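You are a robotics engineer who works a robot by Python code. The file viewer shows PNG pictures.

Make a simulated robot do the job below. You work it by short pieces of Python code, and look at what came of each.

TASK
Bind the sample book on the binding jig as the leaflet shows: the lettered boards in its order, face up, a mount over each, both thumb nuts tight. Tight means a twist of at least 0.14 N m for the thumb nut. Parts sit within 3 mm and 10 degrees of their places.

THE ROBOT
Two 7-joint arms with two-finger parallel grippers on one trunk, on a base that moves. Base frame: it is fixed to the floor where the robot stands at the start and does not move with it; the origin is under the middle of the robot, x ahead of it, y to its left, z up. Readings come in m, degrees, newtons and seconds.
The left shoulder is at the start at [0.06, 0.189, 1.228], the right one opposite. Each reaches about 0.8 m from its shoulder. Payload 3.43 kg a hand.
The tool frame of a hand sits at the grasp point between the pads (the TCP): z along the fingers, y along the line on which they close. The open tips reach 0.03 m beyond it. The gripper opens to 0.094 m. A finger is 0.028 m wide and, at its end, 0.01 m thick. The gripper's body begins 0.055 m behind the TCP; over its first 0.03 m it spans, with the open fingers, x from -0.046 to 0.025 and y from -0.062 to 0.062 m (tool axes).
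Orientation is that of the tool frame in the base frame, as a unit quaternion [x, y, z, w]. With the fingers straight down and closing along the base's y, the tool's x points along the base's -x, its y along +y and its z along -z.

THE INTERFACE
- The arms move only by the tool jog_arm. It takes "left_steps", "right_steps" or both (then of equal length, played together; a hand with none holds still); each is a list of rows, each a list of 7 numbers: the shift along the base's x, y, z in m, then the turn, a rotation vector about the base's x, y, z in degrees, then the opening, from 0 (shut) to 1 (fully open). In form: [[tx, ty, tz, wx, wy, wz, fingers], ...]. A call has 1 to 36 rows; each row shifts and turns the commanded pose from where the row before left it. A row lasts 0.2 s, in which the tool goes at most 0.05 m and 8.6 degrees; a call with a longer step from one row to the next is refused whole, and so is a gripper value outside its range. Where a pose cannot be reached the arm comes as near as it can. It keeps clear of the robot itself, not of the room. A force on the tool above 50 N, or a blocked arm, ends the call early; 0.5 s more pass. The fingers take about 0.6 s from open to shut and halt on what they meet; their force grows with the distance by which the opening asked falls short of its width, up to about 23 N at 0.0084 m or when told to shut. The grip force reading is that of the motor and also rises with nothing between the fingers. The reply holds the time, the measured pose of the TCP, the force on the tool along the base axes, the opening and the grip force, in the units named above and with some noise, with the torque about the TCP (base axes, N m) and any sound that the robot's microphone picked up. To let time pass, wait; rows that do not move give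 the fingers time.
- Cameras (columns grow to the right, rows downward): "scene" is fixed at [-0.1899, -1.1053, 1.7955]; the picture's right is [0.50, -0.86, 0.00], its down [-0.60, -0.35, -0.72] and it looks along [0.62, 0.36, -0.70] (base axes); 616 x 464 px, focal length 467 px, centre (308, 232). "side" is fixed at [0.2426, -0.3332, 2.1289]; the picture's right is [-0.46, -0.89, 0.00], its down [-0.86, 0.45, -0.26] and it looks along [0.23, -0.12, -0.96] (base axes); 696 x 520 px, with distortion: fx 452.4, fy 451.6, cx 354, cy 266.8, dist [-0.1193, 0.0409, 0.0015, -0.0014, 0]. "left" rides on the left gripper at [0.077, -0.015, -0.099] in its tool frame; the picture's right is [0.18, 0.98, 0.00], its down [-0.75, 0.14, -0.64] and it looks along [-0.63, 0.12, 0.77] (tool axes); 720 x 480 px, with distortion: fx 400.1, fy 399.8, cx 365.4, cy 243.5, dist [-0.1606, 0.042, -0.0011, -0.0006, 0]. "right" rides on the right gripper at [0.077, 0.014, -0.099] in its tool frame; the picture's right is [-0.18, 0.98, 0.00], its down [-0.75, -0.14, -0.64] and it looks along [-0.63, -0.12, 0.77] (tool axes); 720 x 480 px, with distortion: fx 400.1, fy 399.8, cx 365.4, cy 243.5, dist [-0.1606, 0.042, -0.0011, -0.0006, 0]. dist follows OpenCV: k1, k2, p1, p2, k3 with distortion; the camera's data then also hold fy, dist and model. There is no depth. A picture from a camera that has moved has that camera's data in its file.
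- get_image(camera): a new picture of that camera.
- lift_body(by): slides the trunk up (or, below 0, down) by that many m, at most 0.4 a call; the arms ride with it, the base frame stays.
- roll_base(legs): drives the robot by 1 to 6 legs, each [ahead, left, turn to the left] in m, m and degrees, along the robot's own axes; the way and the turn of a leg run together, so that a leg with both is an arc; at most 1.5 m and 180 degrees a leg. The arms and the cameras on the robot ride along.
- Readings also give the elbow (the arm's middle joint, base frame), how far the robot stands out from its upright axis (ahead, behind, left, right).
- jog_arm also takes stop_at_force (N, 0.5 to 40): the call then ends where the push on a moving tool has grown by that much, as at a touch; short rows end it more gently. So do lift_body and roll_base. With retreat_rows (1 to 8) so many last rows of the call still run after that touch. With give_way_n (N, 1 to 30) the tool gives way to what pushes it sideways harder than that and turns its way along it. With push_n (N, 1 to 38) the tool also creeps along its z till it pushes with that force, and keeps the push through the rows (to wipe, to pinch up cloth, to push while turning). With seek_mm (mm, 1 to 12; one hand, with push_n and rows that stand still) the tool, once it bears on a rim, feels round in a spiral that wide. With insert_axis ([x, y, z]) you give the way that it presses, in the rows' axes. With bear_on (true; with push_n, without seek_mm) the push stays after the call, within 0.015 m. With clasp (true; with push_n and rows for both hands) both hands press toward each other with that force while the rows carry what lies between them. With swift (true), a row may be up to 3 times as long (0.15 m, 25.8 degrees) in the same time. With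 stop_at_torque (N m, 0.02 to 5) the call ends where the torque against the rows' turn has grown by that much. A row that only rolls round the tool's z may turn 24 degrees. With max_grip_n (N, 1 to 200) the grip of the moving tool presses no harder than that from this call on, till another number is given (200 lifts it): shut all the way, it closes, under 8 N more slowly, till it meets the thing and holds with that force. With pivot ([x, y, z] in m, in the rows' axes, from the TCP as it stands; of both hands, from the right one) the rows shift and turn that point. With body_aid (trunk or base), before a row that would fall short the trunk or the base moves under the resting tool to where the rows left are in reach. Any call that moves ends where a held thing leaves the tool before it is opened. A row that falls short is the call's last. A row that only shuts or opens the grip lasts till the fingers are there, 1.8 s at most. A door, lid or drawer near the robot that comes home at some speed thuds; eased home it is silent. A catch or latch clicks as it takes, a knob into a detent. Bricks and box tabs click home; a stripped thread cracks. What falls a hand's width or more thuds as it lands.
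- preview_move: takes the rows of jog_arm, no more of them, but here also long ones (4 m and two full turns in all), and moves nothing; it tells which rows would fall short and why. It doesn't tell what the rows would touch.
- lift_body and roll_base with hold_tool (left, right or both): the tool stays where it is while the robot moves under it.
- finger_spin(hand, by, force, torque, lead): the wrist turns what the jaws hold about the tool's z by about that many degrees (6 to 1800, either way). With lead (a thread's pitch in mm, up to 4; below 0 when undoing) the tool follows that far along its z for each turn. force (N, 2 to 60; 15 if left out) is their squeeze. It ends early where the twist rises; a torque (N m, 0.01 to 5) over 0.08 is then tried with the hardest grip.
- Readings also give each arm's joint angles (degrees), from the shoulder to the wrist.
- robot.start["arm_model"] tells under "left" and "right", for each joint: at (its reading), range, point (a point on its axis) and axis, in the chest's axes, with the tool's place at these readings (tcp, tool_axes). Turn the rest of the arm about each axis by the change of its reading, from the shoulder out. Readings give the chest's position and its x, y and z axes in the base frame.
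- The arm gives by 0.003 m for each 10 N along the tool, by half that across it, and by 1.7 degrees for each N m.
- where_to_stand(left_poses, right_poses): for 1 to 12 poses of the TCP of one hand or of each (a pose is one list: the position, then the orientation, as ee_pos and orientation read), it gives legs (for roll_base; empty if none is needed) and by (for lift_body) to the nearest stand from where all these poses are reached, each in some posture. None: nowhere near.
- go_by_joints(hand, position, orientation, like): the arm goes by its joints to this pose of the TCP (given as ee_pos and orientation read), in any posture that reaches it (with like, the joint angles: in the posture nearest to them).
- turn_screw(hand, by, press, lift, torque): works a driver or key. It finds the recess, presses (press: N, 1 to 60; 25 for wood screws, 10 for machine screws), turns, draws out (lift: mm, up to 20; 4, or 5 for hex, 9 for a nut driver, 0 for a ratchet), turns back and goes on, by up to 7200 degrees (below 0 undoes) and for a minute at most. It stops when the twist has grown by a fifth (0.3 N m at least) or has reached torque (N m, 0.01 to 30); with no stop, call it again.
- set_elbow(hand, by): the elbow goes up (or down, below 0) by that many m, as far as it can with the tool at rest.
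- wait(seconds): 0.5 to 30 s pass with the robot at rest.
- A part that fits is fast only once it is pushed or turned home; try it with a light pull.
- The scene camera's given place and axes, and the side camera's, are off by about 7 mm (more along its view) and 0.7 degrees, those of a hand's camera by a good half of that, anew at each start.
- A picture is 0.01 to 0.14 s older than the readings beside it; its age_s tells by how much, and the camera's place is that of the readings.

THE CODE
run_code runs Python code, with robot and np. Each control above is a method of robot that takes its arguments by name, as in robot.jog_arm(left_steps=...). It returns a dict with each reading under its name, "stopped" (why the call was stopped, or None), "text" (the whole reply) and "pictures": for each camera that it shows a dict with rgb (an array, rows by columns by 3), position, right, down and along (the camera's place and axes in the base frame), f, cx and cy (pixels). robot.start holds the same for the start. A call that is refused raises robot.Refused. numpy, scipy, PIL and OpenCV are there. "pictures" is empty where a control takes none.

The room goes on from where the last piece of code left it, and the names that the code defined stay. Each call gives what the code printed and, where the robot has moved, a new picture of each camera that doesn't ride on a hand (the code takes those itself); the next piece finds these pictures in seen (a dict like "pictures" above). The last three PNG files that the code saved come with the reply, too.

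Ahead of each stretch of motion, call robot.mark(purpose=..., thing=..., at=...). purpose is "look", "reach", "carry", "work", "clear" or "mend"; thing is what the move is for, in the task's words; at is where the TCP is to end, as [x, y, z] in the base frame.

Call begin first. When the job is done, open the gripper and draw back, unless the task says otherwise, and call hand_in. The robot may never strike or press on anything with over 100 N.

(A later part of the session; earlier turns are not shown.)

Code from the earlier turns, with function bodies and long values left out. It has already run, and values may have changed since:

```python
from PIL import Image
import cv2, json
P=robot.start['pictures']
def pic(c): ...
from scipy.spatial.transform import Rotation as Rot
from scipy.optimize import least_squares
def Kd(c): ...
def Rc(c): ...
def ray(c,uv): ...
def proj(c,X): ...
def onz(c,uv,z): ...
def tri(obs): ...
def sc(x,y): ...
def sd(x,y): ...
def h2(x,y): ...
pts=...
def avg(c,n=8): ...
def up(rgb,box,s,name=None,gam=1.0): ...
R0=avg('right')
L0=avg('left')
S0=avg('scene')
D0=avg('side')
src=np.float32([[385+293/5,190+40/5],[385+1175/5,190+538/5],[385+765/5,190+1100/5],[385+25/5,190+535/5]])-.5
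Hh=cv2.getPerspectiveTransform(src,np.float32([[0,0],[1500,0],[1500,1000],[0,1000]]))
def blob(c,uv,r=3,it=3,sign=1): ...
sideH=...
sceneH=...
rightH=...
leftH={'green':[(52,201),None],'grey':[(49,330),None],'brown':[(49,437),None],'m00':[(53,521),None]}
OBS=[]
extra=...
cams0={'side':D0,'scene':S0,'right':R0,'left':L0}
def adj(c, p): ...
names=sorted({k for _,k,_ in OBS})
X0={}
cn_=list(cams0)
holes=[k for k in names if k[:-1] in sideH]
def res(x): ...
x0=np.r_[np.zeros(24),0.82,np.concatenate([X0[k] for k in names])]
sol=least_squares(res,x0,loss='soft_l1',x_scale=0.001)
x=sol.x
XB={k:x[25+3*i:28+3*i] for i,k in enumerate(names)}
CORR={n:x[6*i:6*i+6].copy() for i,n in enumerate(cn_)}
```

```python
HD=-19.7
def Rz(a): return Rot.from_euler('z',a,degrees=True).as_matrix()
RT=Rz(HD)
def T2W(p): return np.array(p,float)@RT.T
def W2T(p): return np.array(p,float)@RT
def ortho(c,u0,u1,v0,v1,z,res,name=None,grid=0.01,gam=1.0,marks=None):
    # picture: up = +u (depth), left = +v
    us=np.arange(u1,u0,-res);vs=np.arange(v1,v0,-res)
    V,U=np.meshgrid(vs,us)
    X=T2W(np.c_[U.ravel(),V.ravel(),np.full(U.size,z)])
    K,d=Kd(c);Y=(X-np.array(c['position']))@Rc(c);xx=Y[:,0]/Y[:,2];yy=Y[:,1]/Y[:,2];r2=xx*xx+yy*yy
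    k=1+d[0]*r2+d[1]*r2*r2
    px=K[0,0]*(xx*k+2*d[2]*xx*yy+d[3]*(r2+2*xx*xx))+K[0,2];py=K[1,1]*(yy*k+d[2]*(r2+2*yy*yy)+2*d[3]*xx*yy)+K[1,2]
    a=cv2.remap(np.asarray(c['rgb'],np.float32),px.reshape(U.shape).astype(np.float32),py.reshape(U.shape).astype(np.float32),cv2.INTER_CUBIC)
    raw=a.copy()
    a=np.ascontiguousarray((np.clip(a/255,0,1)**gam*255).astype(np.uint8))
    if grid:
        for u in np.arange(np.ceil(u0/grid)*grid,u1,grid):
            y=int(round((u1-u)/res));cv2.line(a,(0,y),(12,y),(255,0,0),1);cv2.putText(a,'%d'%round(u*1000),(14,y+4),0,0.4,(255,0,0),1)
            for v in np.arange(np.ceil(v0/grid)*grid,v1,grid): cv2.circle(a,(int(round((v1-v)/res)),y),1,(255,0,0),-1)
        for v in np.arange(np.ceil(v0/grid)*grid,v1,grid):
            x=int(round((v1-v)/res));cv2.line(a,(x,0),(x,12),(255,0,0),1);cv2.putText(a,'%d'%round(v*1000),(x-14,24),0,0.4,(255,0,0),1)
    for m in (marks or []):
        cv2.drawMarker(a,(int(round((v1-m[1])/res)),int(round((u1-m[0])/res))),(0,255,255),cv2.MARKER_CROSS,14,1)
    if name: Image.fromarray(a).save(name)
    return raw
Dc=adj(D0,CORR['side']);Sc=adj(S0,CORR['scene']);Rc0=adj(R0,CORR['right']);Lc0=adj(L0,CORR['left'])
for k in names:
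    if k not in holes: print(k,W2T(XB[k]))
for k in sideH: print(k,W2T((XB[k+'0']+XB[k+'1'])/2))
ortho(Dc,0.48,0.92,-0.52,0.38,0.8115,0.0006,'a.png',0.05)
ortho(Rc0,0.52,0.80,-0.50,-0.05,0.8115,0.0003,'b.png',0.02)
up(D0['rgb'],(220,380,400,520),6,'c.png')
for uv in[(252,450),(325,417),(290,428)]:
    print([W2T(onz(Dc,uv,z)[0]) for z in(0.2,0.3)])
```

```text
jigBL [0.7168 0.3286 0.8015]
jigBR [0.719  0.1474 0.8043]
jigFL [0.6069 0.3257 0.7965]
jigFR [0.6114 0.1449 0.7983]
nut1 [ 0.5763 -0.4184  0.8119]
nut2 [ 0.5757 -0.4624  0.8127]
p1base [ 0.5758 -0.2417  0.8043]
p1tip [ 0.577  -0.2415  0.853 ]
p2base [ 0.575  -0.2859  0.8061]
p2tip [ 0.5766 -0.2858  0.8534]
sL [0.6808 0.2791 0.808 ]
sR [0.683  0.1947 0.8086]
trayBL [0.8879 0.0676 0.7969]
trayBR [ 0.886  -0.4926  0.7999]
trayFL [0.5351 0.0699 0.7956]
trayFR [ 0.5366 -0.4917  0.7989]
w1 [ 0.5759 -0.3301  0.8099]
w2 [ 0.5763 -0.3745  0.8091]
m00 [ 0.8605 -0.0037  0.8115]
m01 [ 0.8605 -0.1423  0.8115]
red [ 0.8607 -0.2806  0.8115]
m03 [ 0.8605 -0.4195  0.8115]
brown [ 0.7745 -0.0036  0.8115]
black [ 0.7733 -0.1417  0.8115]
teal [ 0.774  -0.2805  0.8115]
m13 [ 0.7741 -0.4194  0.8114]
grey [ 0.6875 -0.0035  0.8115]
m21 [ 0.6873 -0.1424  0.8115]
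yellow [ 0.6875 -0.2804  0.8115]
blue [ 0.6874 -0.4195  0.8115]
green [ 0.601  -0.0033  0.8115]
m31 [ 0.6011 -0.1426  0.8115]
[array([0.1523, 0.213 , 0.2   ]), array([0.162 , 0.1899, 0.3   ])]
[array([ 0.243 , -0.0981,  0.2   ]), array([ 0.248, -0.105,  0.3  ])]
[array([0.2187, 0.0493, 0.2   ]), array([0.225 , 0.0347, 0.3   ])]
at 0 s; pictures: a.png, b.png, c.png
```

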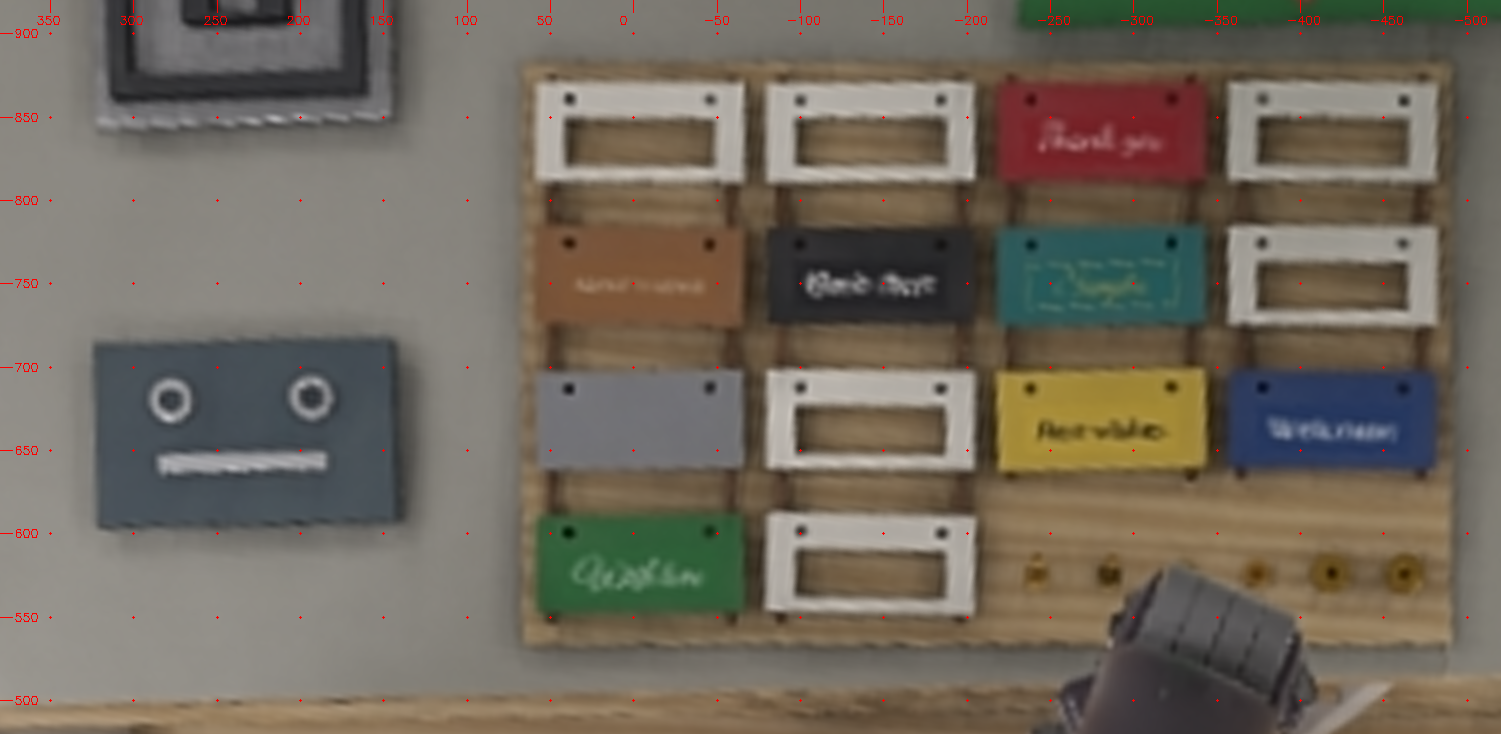

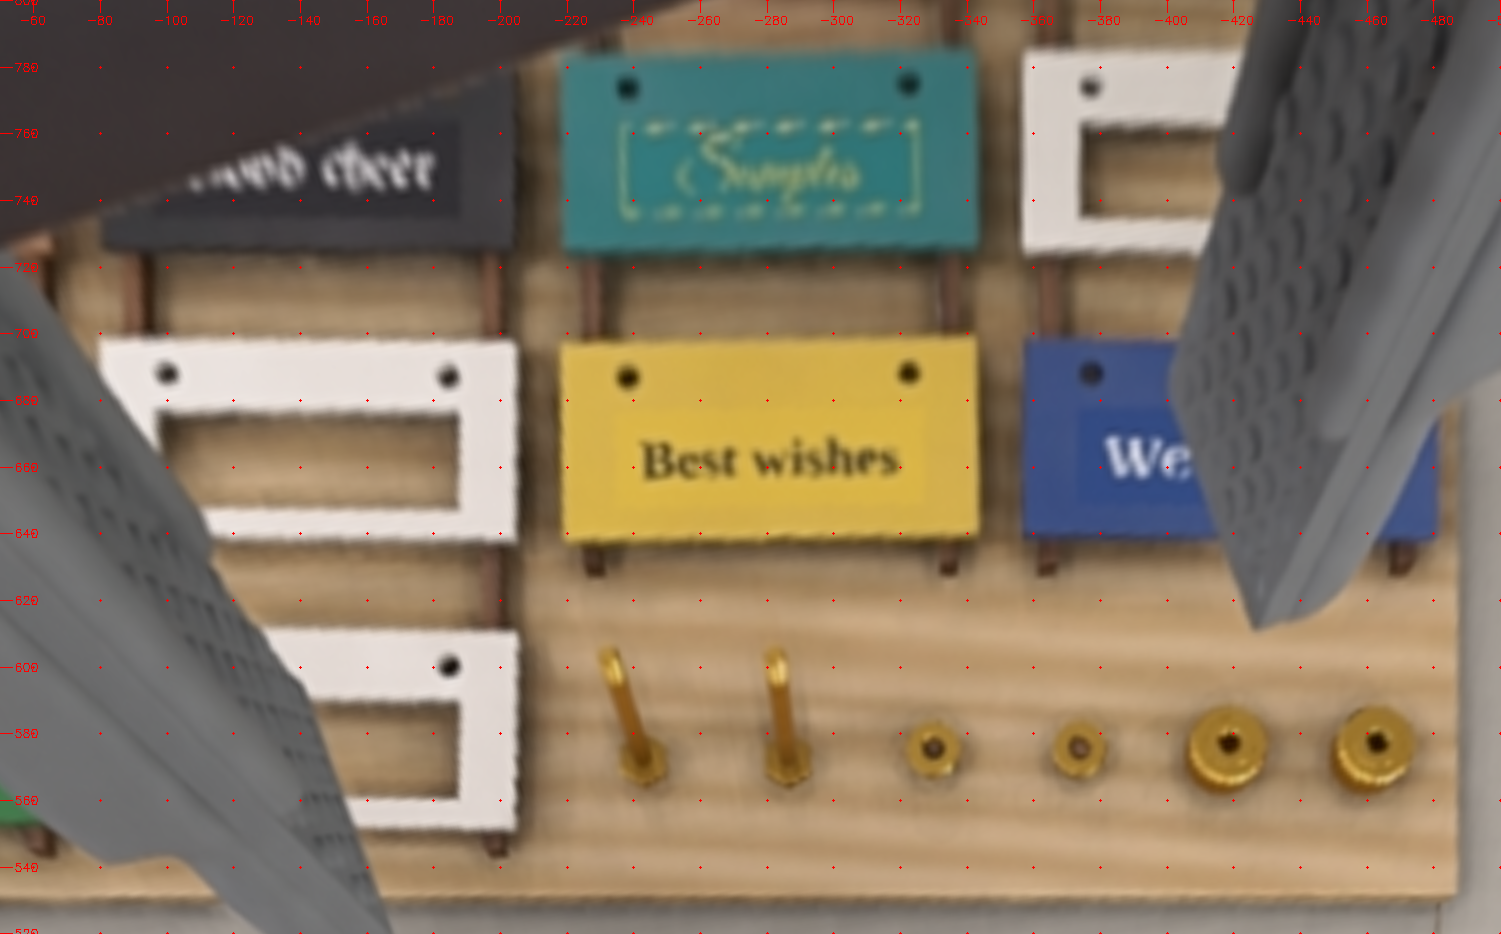

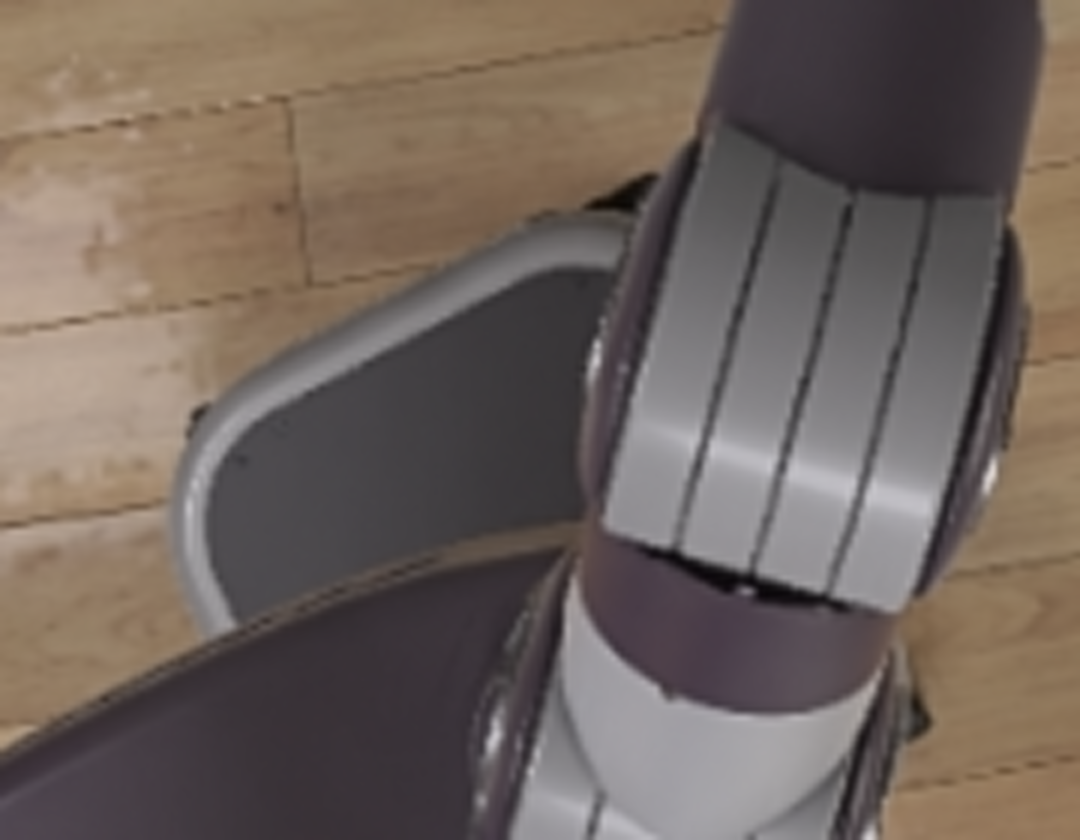

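```python
up(S0['rgb'],(0,330,200,464),6,'a.png')
up(S0['rgb'],(60,120,420,464),3.5,'b.png')
up(D0['rgb'],(50,90,470,420),3.5,'c.png')
```

```text
at 0 s; pictures: a.png, b.png, c.png
```

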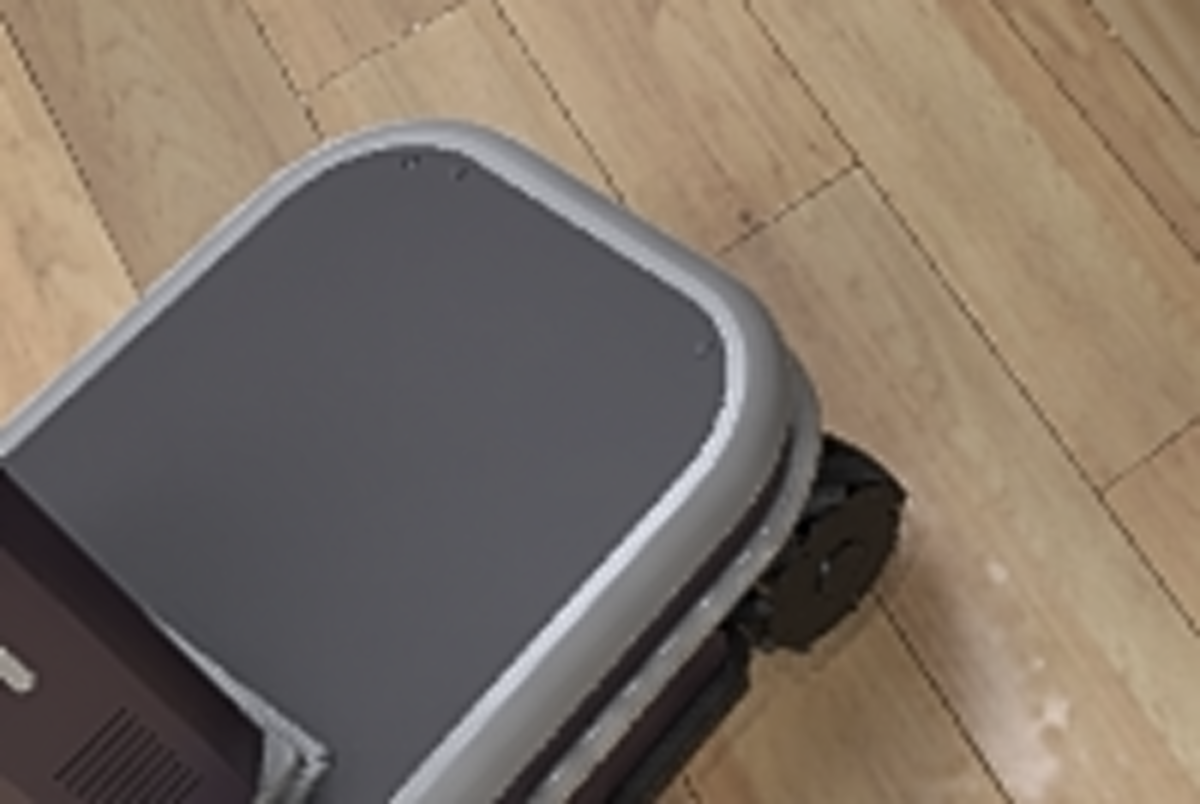

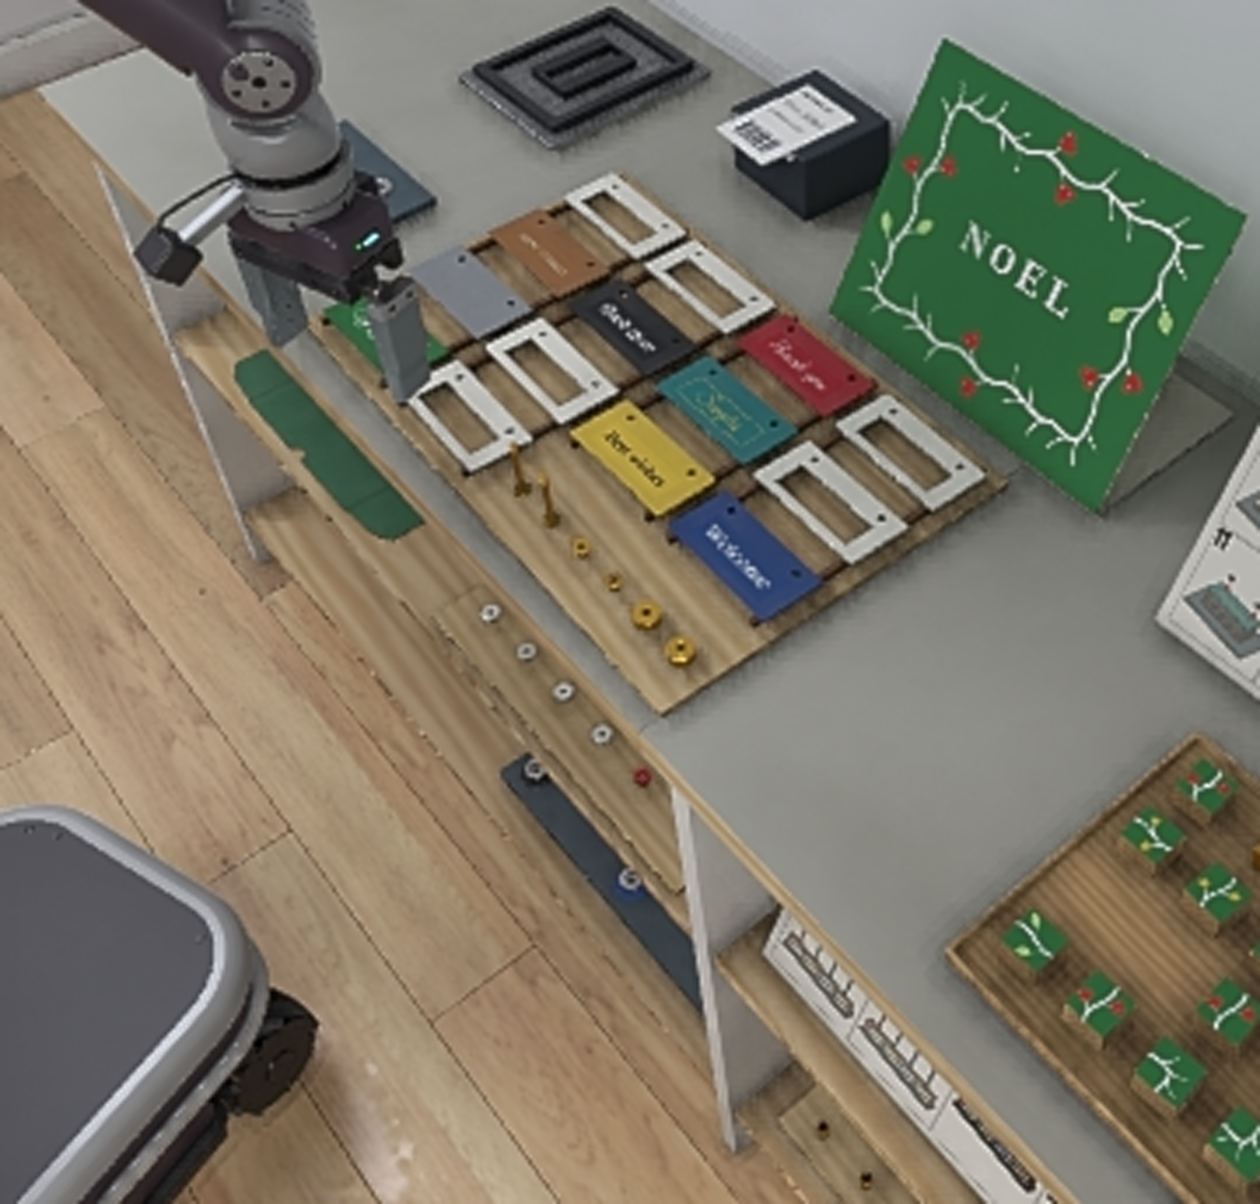

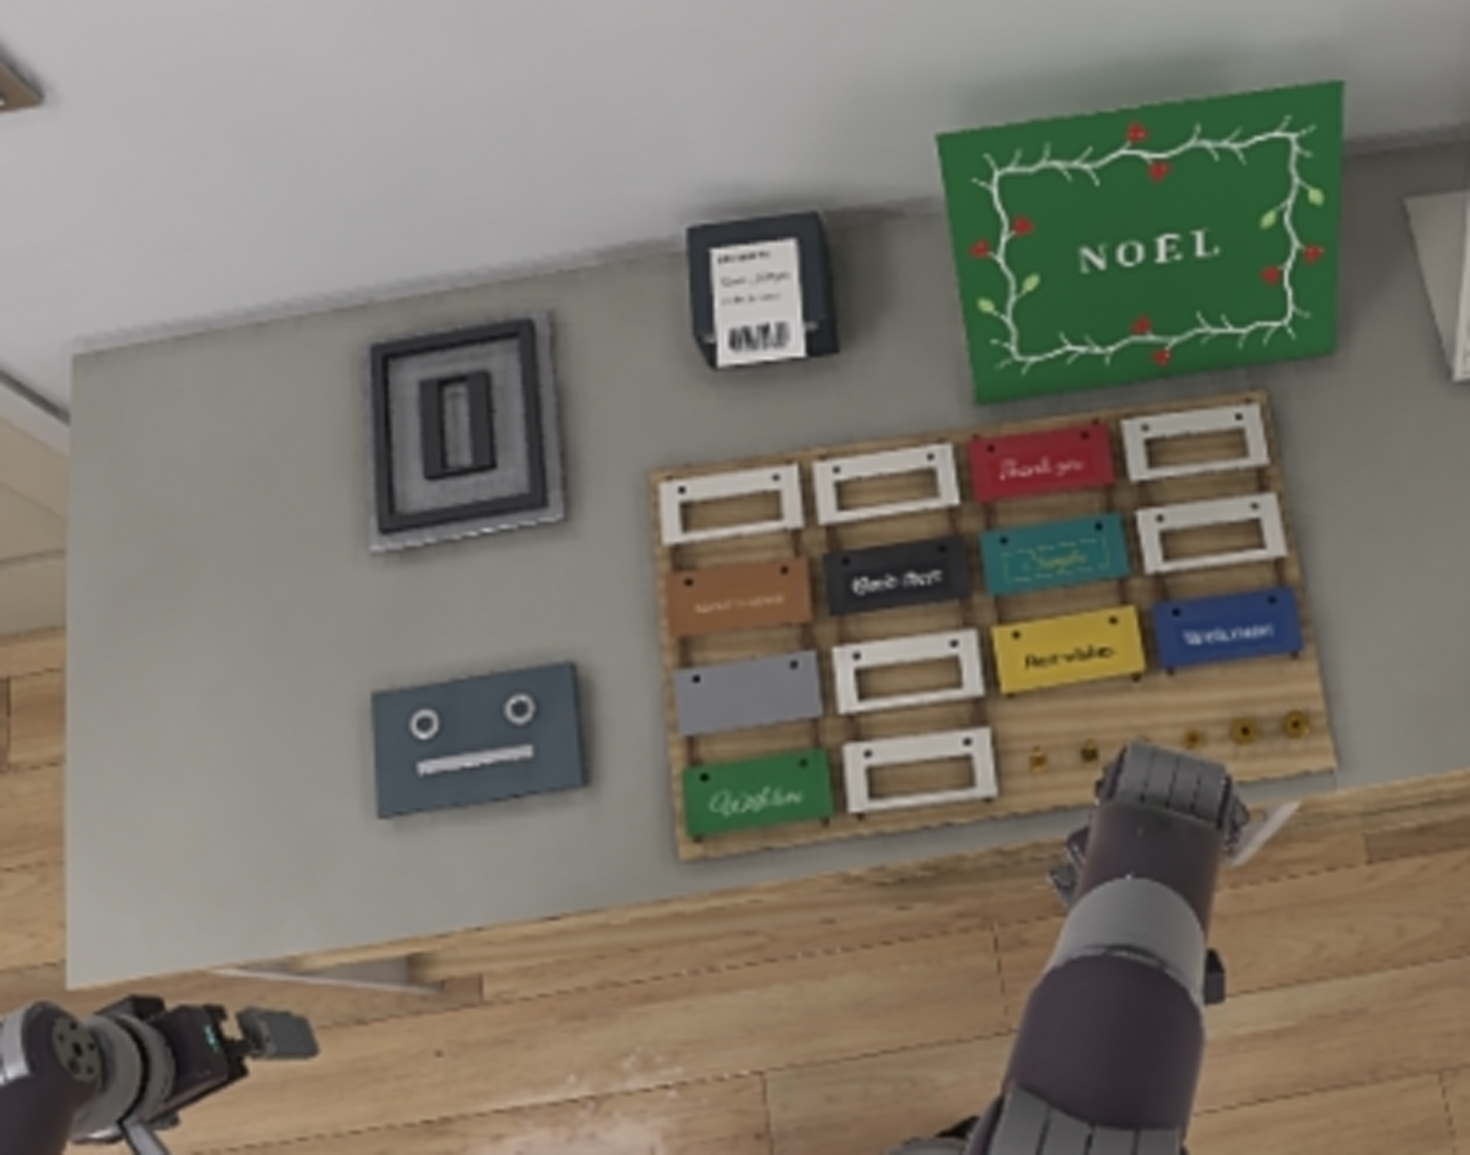

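```python
sb=lambda x,y:(60+x/3.5-.5,120+y/3.5-.5); db=lambda x,y:(50+x/3.5-.5,90+y/3.5-.5)
def T(o): X,e=tri(o); return W2T(X),e
print('card TL',T([(Sc,sb(946,39)),(Dc,db(936,134))]))
print('card TR',T([(Sc,sb(1246,214)),(Dc,db(1343,81))]))
print('card BL',T([(Sc,sb(829,315)),(Dc,db(977,401))]))
print('card BR',T([(Sc,sb(1099,511)),(Dc,db(1335,353))]))
print('label FL',T([(Sc,sb(716,127)),(Dc,db(717,365))]))
print('table FL',T([(Sc,sb(36,92)),(Dc,db(68,987))]))
print('foot L',W2T(onz(Sc,sb(258,561),0)),W2T(onz(Dc,db(440,993),0)))
print('foot M',W2T(onz(Sc,sb(732,1148),0)),W2T(onz(Dc,db(1234,864),0)))
print('table edge',W2T(onz(Sc,[sb(640,733),sb(36,92),sb(1080,1200)],0.79)),W2T(onz(Dc,[db(68,987),db(680,887),db(1335,790)],0.79)))
sa=lambda x,y:(x/6-.5,330+y/6-.5); da=lambda x,y:(220+x/6-.5,380+y/6-.5)
print('screw',tri([(Sc,sa(702,347)),(Dc,da(582,284))]),tri([(Sc,sa(460,174)),(Dc,da(240,459))]))
print('wheel',onz(Sc,[sa(850,560)],0.05),onz(Sc,[sa(905,495)],0.07),onz(Dc,[da(655,175),da(200,405),da(930,720)],0.07))
print('front',onz(Dc,[da(400,290),da(230,375),da(175,510),da(600,210)],0.25))
# reach search
AM=robot.start['arm_model']['right']
ch=np.array(robot.start['chest position'])
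tg={'jigB':(0.662,0.237),'sL':(0.681,0.279),'sR':(0.683,0.195),'p1':(0.576,-0.242),'nut2':(0.576,-0.462),'green':(0.581,-0.003),'m31':(0.581,-0.143),'m00':(0.841,-0.004),'m03':(0.841,-0.42),'blue':(0.668,-0.42)}
for th in(0,20,30,40,50,60,70):
  for v0 in(-0.1,-0.14,-0.18):
    ext=max(0.235*np.cos(np.radians(th))+0.215*np.sin(np.radians(th)),0)
    ub=0.505-0.05-ext
    su=ub+0.059*np.cos(np.radians(th))+0.189*np.sin(np.radians(th))
    o={k:(round(np.hypot(p[0]-su,p[1]-v0),3),int(th-np.degrees(np.arctan2(p[1]-v0,p[0]-su)))) for k,p in tg.items()}
    print(th,v0,round(ub,3),round(su,3),{k:(float(o[k][0]),o[k][1]) for k in('jigB','sL','m03','m00','nut2','m31')})
```

```text
card TL (array([ 1.0475, -0.2284,  1.0309]), [array([-0.2,  0.2]), array([ 0.1, -0.3])])
card TR (array([ 1.0495, -0.5582,  1.0358]), [array([-0.3,  0.2]), array([ 0.1, -0.3])])
card BL (array([ 0.913 , -0.2313,  0.7946]), [array([ 0.5, -0.3]), array([-0.1,  0.6])])
card BR (array([ 0.9168, -0.5638,  0.8012]), [array([-0.7,  0.5]), array([ 0.2, -0.7])])
label FL (array([ 0.9506, -0.0121,  0.8682]), [array([-0.2,  0.1]), array([ 0. , -0.2])])
table FL (array([0.4962, 0.616 , 0.7859]), [array([ 0.3, -0.1]), array([-0.1,  0.4])])
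foot L [[0.5233 0.5863 0.    ]] [[0.5183 0.5879 0.    ]]
foot M [[ 0.5412 -0.4982  0.    ]] [[ 0.5448 -0.4885  0.    ]]
table edge [[ 0.5173 -0.4897  0.79  ]
 [ 0.494   0.6092  0.79  ]
 [ 0.5264 -0.923   0.79  ]] [[ 0.4968  0.6133  0.79  ]
 [ 0.5143  0.0724  0.79  ]
 [ 0.5185 -0.4896  0.79  ]]
screw (array([ 0.1784, -0.1301,  0.2401]), [array([-0.,  0.]), array([ 0., -0.])]) (array([0.1896, 0.1283, 0.1929]), [array([-3.1,  1.2]), array([ 0.2, -2.8])])
wheel [[ 0.1655 -0.1977  0.05  ]] [[ 0.2094 -0.2087  0.07  ]] [[ 0.2168 -0.1939  0.07  ]
 [ 0.2231  0.1731  0.07  ]
 [-0.2105 -0.1934  0.07  ]]
front [[ 0.2306 -0.0219  0.25  ]
 [ 0.233   0.1027  0.25  ]
 [ 0.172   0.1722  0.25  ]
 [ 0.2157 -0.1633  0.25  ]]
0 -0.1 0.22 0.279 {'jigB': (0.51, -41), 'sL': (0.552, -43), 'm03': (0.647, 29), 'm00': (0.57, -9), 'nut2': (0.468, 50), 'm31': (0.305, 8)}
0 -0.14 0.22 0.279 {'jigB': (0.537, -44), 'sL': (0.581, -46), 'm03': (0.628, 26), 'm00': (0.578, -13), 'nut2': (0.438, 47), 'm31': (0.302, 0)}
0 -0.18 0.22 0.279 {'jigB': (0.566, -47), 'sL': (0.61, -48), 'm03': (0.611, 23), 'm00': (0.589, -17), 'nut2': (0.41, 43), 'm31': (0.304, -6)}
20 -0.1 0.161 0.281 {'jigB': (0.509, -21), 'sL': (0.551, -23), 'm03': (0.645, 49), 'm00': (0.568, 10), 'nut2': (0.467, 70), 'm31': (0.303, 28)}
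20 -0.14 0.161 0.281 {'jigB': (0.536, -24), 'sL': (0.579, -26), 'm03': (0.626, 46), 'm00': (0.577, 6), 'nut2': (0.437, 67), 'm31': (0.3, 20)}
20 -0.18 0.161 0.281 {'jigB': (0.565, -27), 'sL': (0.609, -28), 'm03': (0.61, 43), 'm00': (0.587, 2), 'nut2': (0.408, 63), 'm31': (0.303, 12)}
30 -0.1 0.144 0.29 {'jigB': (0.502, -12), 'sL': (0.545, -14), 'm03': (0.638, 60), 'm00': (0.56, 20), 'nut2': (0.462, 81), 'm31': (0.295, 38)}
30 -0.14 0.144 0.29 {'jigB': (0.53, -15), 'sL': (0.573, -16), 'm03': (0.618, 56), 'm00': (0.568, 16), 'nut2': (0.431, 78), 'm31': (0.291, 30)}
30 -0.18 0.144 0.29 {'jigB': (0.559, -18), 'sL': (0.603, -19), 'm03': (0.601, 53), 'm00': (0.579, 12), 'nut2': (0.402, 74), 'm31': (0.294, 22)}
40 -0.1 0.137 0.303 {'jigB': (0.492, -3), 'sL': (0.535, -5), 'm03': (0.626, 70), 'm00': (0.546, 29), 'nut2': (0.453, 93), 'm31': (0.281, 48)}
40 -0.14 0.137 0.303 {'jigB': (0.52, -6), 'sL': (0.564, -7), 'm03': (0.606, 67), 'm00': (0.554, 25), 'nut2': (0.422, 89), 'm31': (0.278, 40)}
40 -0.18 0.137 0.303 {'jigB': (0.55, -9), 'sL': (0.594, -10), 'm03': (0.589, 64), 'm00': (0.566, 21), 'nut2': (0.392, 85), 'm31': (0.28, 32)}
50 -0.1 0.139 0.322 {'jigB': (0.479, 5), 'sL': (0.522, 3), 'm03': (0.61, 81), 'm00': (0.528, 39), 'nut2': (0.442, 104), 'm31': (0.263, 59)}
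50 -0.14 0.139 0.322 {'jigB': (0.508, 2), 'sL': (0.552, 0), 'm03': (0.59, 78), 'm00': (0.537, 35), 'nut2': (0.41, 101), 'm31': (0.259, 50)}
50 -0.18 0.139 0.322 {'jigB': (0.538, 0), 'sL': (0.583, -1), 'm03': (0.572, 74), 'm00': (0.548, 31), 'nut2': (0.38, 97), 'm31': (0.262, 41)}
60 -0.1 0.151 0.344 {'jigB': (0.463, 13), 'sL': (0.507, 11), 'm03': (0.591, 92), 'm00': (0.506, 49), 'nut2': (0.43, 117), 'm31': (0.24, 70)}
60 -0.14 0.151 0.344 {'jigB': (0.493, 10), 'sL': (0.537, 8), 'm03': (0.57, 89), 'm00': (0.515, 44), 'nut2': (0.397, 114), 'm31': (0.237, 60)}
60 -0.18 0.151 0.344 {'jigB': (0.524, 7), 'sL': (0.569, 6), 'm03': (0.551, 85), 'm00': (0.527, 40), 'nut2': (0.365, 110), 'm31': (0.239, 51)}
70 -0.1 0.173 0.37 {'jigB': (0.446, 20), 'sL': (0.49, 19), 'm03': (0.569, 104), 'm00': (0.48, 58), 'nut2': (0.416, 130), 'm31': (0.215, 81)}
70 -0.14 0.173 0.37 {'jigB': (0.477, 17), 'sL': (0.522, 16), 'm03': (0.548, 100), 'm00': (0.49, 53), 'nut2': (0.382, 127), 'm31': (0.211, 70)}
70 -0.18 0.173 0.37 {'jigB': (0.509, 14), 'sL': (0.554, 14), 'm03': (0.528, 97), 'm00': (0.502, 49), 'nut2': (0.349, 123), 'm31': (0.214, 60)}
at 0 s; pictures: none, as the robot has not moved
```

```python
th=57.0
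ub=0.197; v0=-0.15
vb=v0-(0.059*np.sin(np.radians(th))-0.189*np.cos(np.radians(th)))
Wb=T2W([ub,vb,0]); turn=HD+th+0.3
d=Rz(0.3)@(Wb-np.array([0.0001,0.001,0]))
a=Rz(-turn/2)@d/np.sinc(np.radians(turn/2)/np.pi)
print(Wb,turn,a)
endR=Wb+Rz(HD+th)@np.array([0.3214,-0.433,1.0983]); print(W2T(endR))
robot.mark(purpose='reach',thing='posts on the tray',at=[float(x) for x in endR])
r=robot.roll_base(legs=[[float(a[0]),float(a[1]),float(turn)]])
print(r['text'])
R1=avg('right',6); up(R1['rgb'],(0,0,720,480),2,'a.png')
```

```text
[ 0.1529 -0.1573  0.    ] 37.599999999999994 [ 0.0964 -0.2022  0.    ]
[ 0.7352 -0.0628  1.0983]
t: 2.6
left_ee_pos: [0.4291, 0.2691, 1.0893]
left_orientation: [-0.32, 0.947, 0.001, -0.001]
left_ft_force: [-0.3, -0.6, 0.2]
left_ft_torque: [-0.03, -0.01, -0.03]
left_opening: 0.094
left_gripper_force: 0.0
left_joint angles: [-2.1, 26.0, 16.7, 92.9, -0.1, 44.5, 2.1]
left_elbow: [0.2533, 0.1453, 1.4632]
right_ee_pos: [0.6745, -0.3073, 1.0989]
right_orientation: [-0.32, 0.947, 0.0, -0.002]
right_ft_force: [0.1, -0.5, 0.5]
right_ft_torque: [0.01, 0.02, -0.01]
right_opening: 0.0943
right_gripper_force: 0.0
right_joint angles: [43.0, 19.0, 11.7, 111.0, -0.1, 38.3, -43.0]
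right_elbow: [0.4779, -0.2871, 1.4983]
trunk travel left (down, up): [-0.8, 0.19]
robot x, y, heading: [0.1538, -0.1581, 37.6]
stands out: [0.525, 0.233, 0.255, 0.496]
chest position: [0.1561, -0.1581, 1.2269]
chest axes: [[0.7946, 0.6071, -0.002], [-0.6071, 0.7946, 0.0014], [0.0024, 0.0001, 1.0]]
at 3 s; pictures: scene, side, a.png
```

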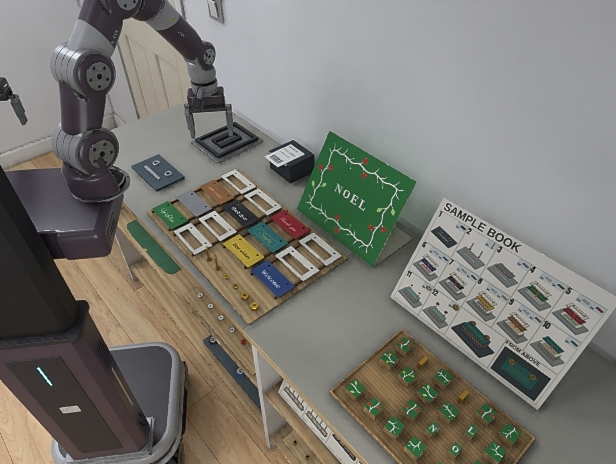

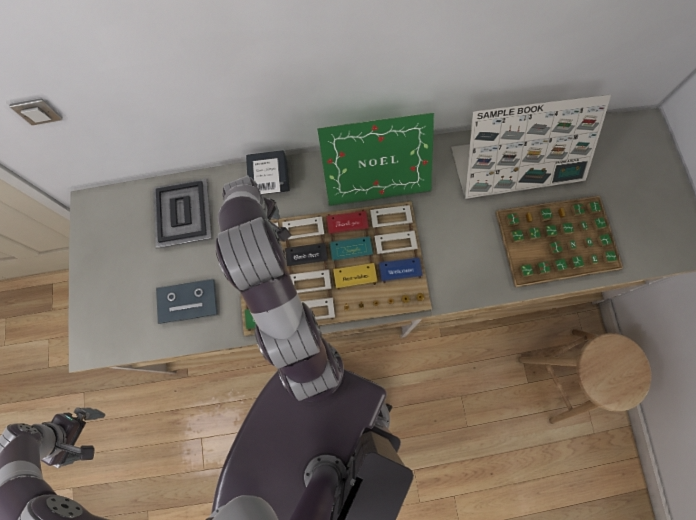

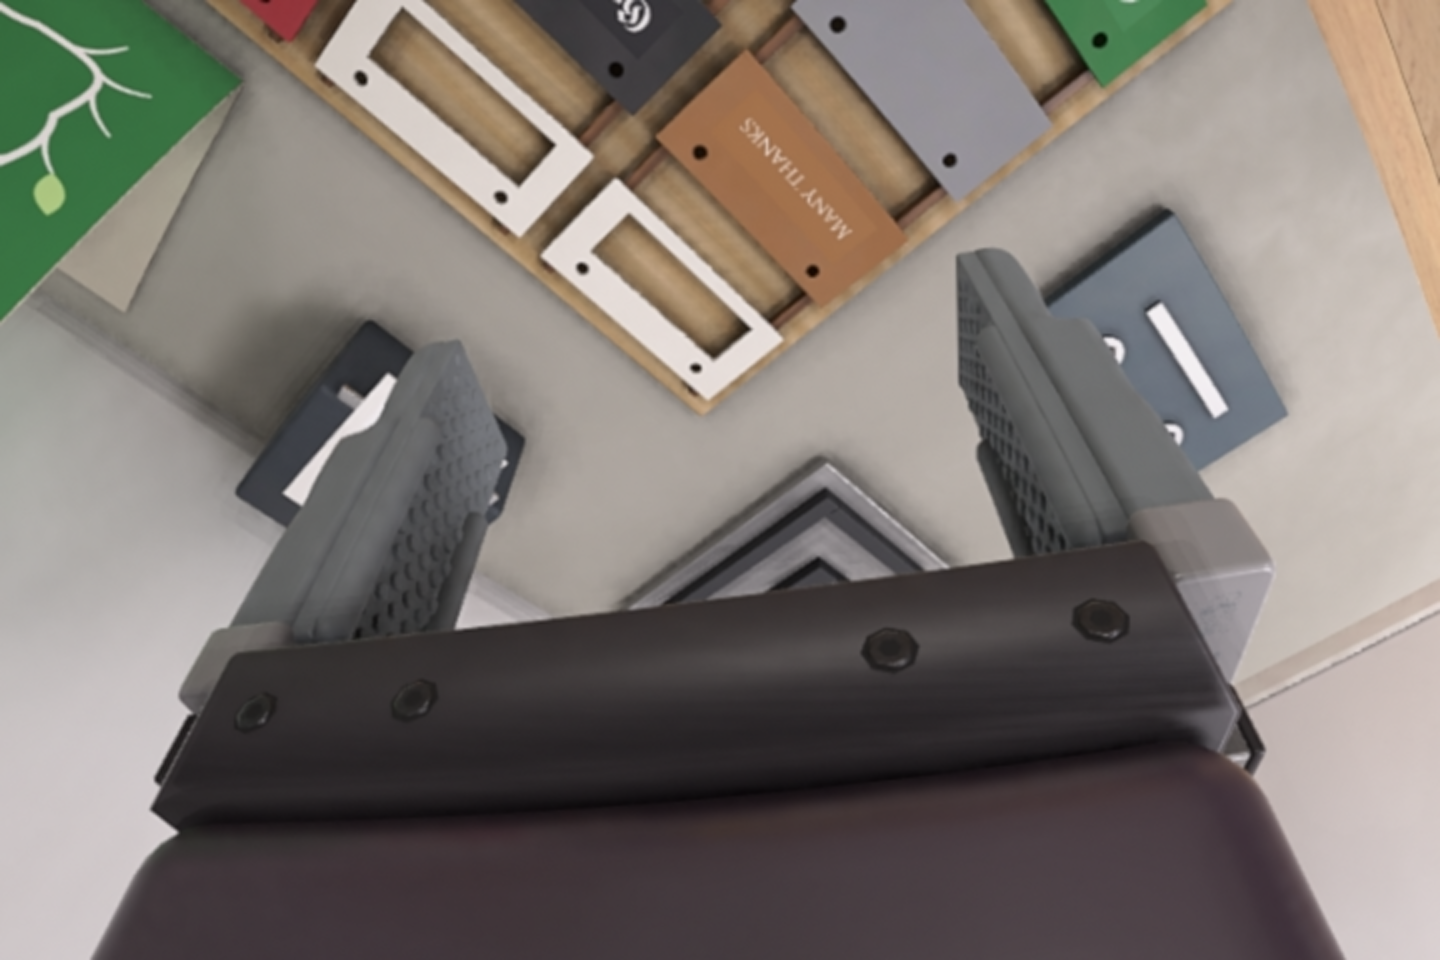

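```python
g=robot.get_image(camera='right'); print(g.keys()); print(g['text']); print(r['right_ee_pos'],r['right_orientation'])
print({k:v for k,v in g['pictures']['right'].items() if k!='rgb'})
def mount(c,rr):
    Rt=Rot.from_quat(rr['right_orientation']).as_matrix()
    return (np.array(c['position'])-np.array(rr['right_ee_pos']))@Rt, Rt.T@Rc(c)
print(mount(R0,robot.start)); print(mount(R1,r))
c=adj(R1,CORR['right'])
for k in holes:
    u=proj(c,XB[k])[0]
    if 8<u[0]<712 and 6<u[1]<230:
        b=blob(R1,u,6.5); print(k,u,b-u if b is not None else None)
```

```text
dict_keys(['stopped', 'text', 'taken', 'pictures'])
taken
[0.6745, -0.3073, 1.0989] [-0.32, 0.947, 0.0, -0.002]
{'position': array([ 0.6043, -0.3438,  1.1983]), 'right': array([-0.4507,  0.8927,  0.0014]), 'down': array([0.6863, 0.3456, 0.64  ]), 'along': array([ 0.5708,  0.2894, -0.7684]), 'f': 400.1, 'cx': 365.4, 'cy': 243.5, 'fy': 399.8, 'dist': array([-0.1606,  0.042 , -0.0011, -0.0006,  0.    ]), 'model': 'radial', 'age_s': 0.025}
(array([ 0.0764,  0.0138, -0.1001]), array([[-0.185 , -0.7524, -0.6322],
       [ 0.9827, -0.1415, -0.1191],
       [ 0.0001, -0.6433,  0.7656]]))
(array([ 0.0783,  0.0137, -0.0991]), array([[-0.1831, -0.7528, -0.6323],
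       [ 0.9831, -0.1407, -0.1171],
       [-0.0008, -0.643 ,  0.7659]]))
black0 [307.2746  34.5885] [ 0.3123 -0.1373]
brown0 [404.4869 135.437 ] [ 1.4046 -0.3262]
brown1 [348.2096  76.3321] [ 1.3671 -0.5711]
green0 [548.6835  19.7649] [ 0.7835 -0.0838]
grey0 [473.3742  79.8604] [ 0.9911 -0.0895]
grey1 [417.3979  11.2858] [1.0185 0.5891]
m000 [346.4254 183.3848] [1.0988 0.2034]
m001 [289.3588 133.9756] [ 1.3706 -0.2883]
m010 [248.2546  98.2745] [ 1.7718 -0.0887]
m011 [178.452   37.9176] [1.6611 0.7455]
at 3 s; pictures: none, as the robot has not moved
```

```python
def Rtool(psi): return Rz(HD+psi)@np.diag([-1.,1,-1])
def pose(rr):
    R=Rot.from_quat(rr['right_orientation']).as_matrix(); Rl=RT.T@R
    return W2T(rr['right_ee_pos']), np.degrees(np.arctan2(-Rl[1,0],-Rl[0,0])), np.degrees(Rl[:2,2])
def prof(n,ramp=3):
    k=np.arange(n)+.5; w=np.minimum(1,np.minimum(k,n-k)/ramp); w=np.sin(w*np.pi/2)**1.3 if n>2 else np.ones(n); return w/w.sum()
def nrows(d,vmax=0.046,ramp=3):
    n=1
    while (prof(n,ramp)*d).max()>vmax: n+=1
    return n
def build(segs,op):
    """segs: (start,n,dpos(T),dyaw[,drot(T)]) summed; op: list of (row, opening m) breakpoints"""
    N=max(max(s[0]+s[1] for s in segs),max(o[0] for o in op)+1); A=np.zeros((N,7))
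    for s in segs:
        w=prof(s[1]); A[s[0]:s[0]+s[1],:3]+=np.outer(w,T2W(s[2])); A[s[0]:s[0]+s[1],5]+=w*s[3]
        if len(s)>4: A[s[0]:s[0]+s[1],3:6]+=np.outer(w,T2W(s[4]))
    A[:,6]=np.clip(np.interp(np.arange(N),[o[0] for o in op],[o[1] for o in op])/0.094,0,1)
    return A
LOG=[];SHOTS=[]
CMD={'p':pose(r)[0].copy(),'psi':pose(r)[1],'op':0.094}
last=r
def run(A,quiet=False,**kw):
    global last
    rr=robot.jog_arm(right_steps=np.round(A,6).tolist(),**kw); last=rr
    CMD['p']=CMD['p']+W2T(A[:,:3].sum(0)); CMD['psi']+=A[:,5].sum(); CMD['op']=A[-1,6]*0.094
    show(rr); return rr
def show(rr):
    p,psi,tl=pose(rr); LOG.append((CMD['p'].copy(),CMD['psi'],p,psi))
    print('t',rr['t'],'stop',rr['stopped'],'| p',p*1000,'psi %.2f'%psi,'tilt',np.round(tl,2),'| cmd',CMD['p']*1000,'%.2f'%CMD['psi'],'| F',np.round(W2T(rr['right_ft_force']),1),'op',rr['right_opening'],'gf',rr['right_gripper_force'])
    std=('t:','left_','right_','trunk','robot x','stands','chest')
    ex=[l for l in rr['text'].split('\n') if not l.startswith(std)]
    if ex: print('   ',ex)
def shot(name,n=5):
    c=avg('right',n); c['name']=name; c['rr']={k:v for k,v in last.items() if k!='pictures'}; c['cmd']=(CMD['p'].copy(),CMD['psi']); SHOTS.append(c); return c
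def mark(purpose,thing,p): robot.mark(purpose=purpose,thing=thing,at=[round(float(x),4) for x in T2W(p)])
R0['rr']=robot.start;R0['name']='R0';R1['rr']=r;R1['name']='R1';SHOTS+= [R0,R1]
tgt=np.array([0.576,-0.2417,0.853+0.03+0.045])
d=tgt-CMD['p']; print(CMD,d)
A=build([(0,9,[d[0],d[1],0],90-CMD['psi']),(2,9,[0,0,d[2]],0)],[(0,0.094),(8,0.034)])
print(np.linalg.norm(A[:,:3],axis=1).max(),np.abs(A[:,5]).max())
print(robot.preview_move(right_steps=A.tolist())['text'])
mark('reach','first post',[0.576,-0.2417,0.86])
run(A); c=shot('p1 hover'); up(c['rgb'],(0,0,720,480),2,'a.png'); print(mount(c,last)[0],last['right_joint angles'],last['chest position'])
```

```text
{'p': array([ 0.7386, -0.0619,  1.0989]), 'psi': np.float64(57.04130594666701), 'op': 0.094} [-0.1626 -0.1798 -0.1709]
0.045408112922129366 5.046107539223168
every row is in reach
t 5.7 stop None | p [ 572.8154 -242.9249  929.1   ] psi 89.91 tilt [-0.2  -0.28] | cmd [ 576.  -241.7  928. ] 90.00 | F [-0.7 -0.5 -0.1] op 0.0337 gf 0.0
    ["right joints allow a turn about the tool's z of: [360.0, -50.0]"]
[ 0.0771  0.0143 -0.099 ] [83.8, 22.9, 42.4, 125.3, 1.1, -10.8, -117.8] [0.1553, -0.1587, 1.2258]
at 6 s; pictures: scene, side, a.png
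```

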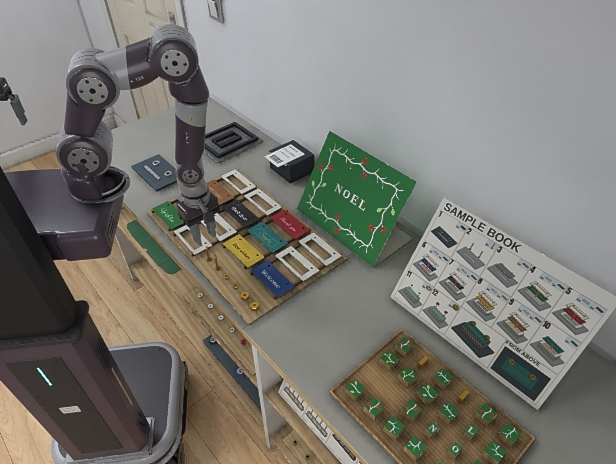

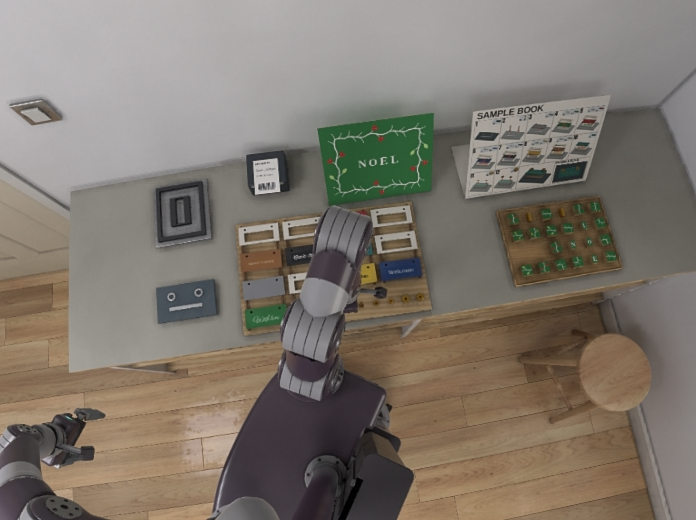

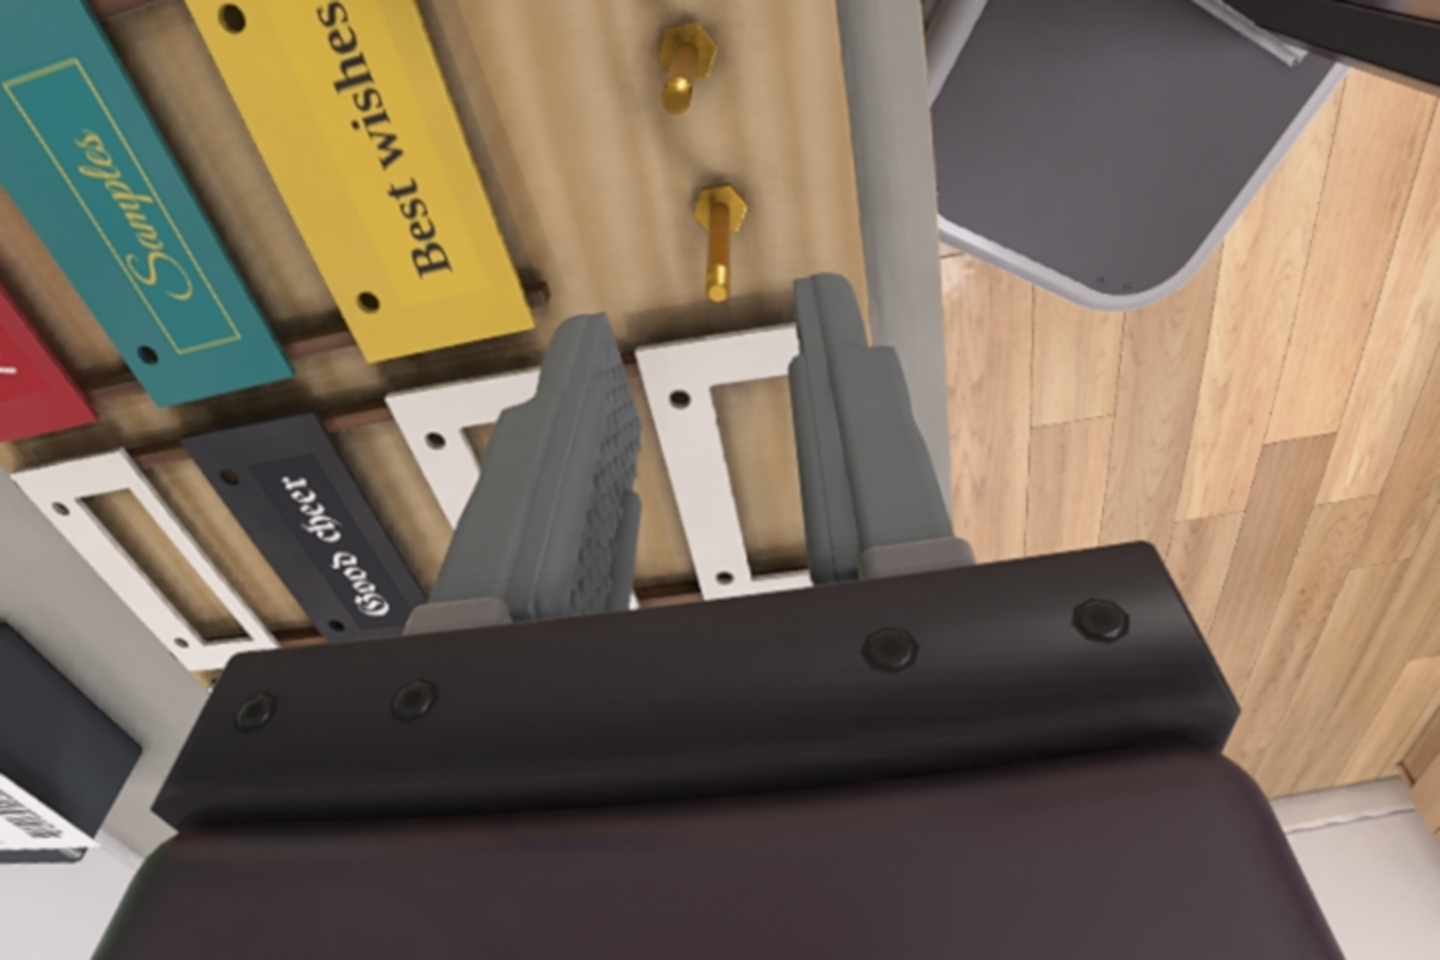

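```python
from scipy.ndimage import map_coordinates, gaussian_filter1d
def sample(c,XW):
    uv=proj(c,XW); rgb=np.asarray(c['rgb'],float)
    return np.stack([map_coordinates(rgb[:,:,i],[uv[:,1],uv[:,0]],order=1,mode='nearest') for i in range(3)],1)
def circfit(c,XW,r0,out=0.002,inn=0.0015,n=36,it=3,frac=0.5,fixr=False):
    """circle on horizontal plane through XW; edge = where colour departs from outside colour"""
    X=np.array(XW,float).copy(); an=np.arange(n)*2*np.pi/n; D=np.c_[np.cos(an),np.sin(an),np.zeros(n)]; r=r0
    for i in range(it):
        rs=np.arange(r+out,max(r-inn,0),-0.0001)
        S=sample(c,(X+D[:,None,:]*rs[None,:,None]).reshape(-1,3)).reshape(n,len(rs),3)
        E=[]
        for j in range(n):
            g=np.linalg.norm(gaussian_filter1d(S[j],2.0,axis=0,order=1,mode='nearest'),axis=1)
            pk=[k for k in range(1,len(g)-1) if g[k]>=g[k-1] and g[k]>g[k+1] and g[k]>frac*g.max()]
            if pk: E.append(X[:2]+D[j,:2]*rs[pk[0]])
        E=np.array(E)
        if len(E)<n/2: return None
        f=(lambda p:np.hypot(*(E-p[:2]).T)-(r0 if fixr else p[2]))
        s=least_squares(f,np.r_[X[:2],r],loss='cauchy',f_scale=0.00015,x_scale=1e-3)
        X[:2]=s.x[:2]; r=r0 if fixr else s.x[2]
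    return X,r,np.median(np.abs(f(s.x)))
def fixc(c): return adj(c,CORR['right'])
c=SHOTS[-1]
for k in holes:
    u=proj(fixc(c),XB[k])[0]
    if 8<u[0]<712 and 6<u[1]<330:
        b=blob(c,u,8); 
        if b is None: continue
        o=circfit(fixc(c),onz(fixc(c),b,XB[k][2])[0],0.0033)
        if o: print(k,u,W2T(o[0]-XB[k])*1000,round(o[1]*2000,2),round(o[2]*1000,2))
up(c['rgb'],(310,0,400,165),8,'a.png')
```

```text
black0 [166.0662 309.5739] [0.4706 3.6381 0.    ] 6.85 0.21
black1 [112.552 233.814] [1.1831 4.0448 0.    ] 7.27 0.1
green1 [372.6947 327.8912] [8.0693 0.2989 0.    ] 15.26 0.2
m010 [ 87.1899 317.575 ] [0.2232 4.7877 0.    ] 6.86 0.17
m011 [ 26.8154 249.6085] [0.8624 4.6555 0.    ] 7.18 0.21
m210 [256.6191 298.0363] [ 1.7903 12.3557  0.    ] 9.31 0.19
m211 [214.8489 215.137 ] [0.1634 4.3252 0.    ] 6.93 0.1
m310 [359.7855 284.7183] [-0.6377  4.6351  0.    ] 6.57 0.13
m311 [337.5488 193.9992] [-0.3179  4.373   0.    ] 6.69 0.09
teal0 [ 69.8816 172.0832] [-0.0672  4.0902  0.    ] 7.2 0.08
yellow0 [180.7921 145.3174] [-0.0154  3.9013  0.    ] 7.13 0.1
at 6 s; pictures: a.png
```

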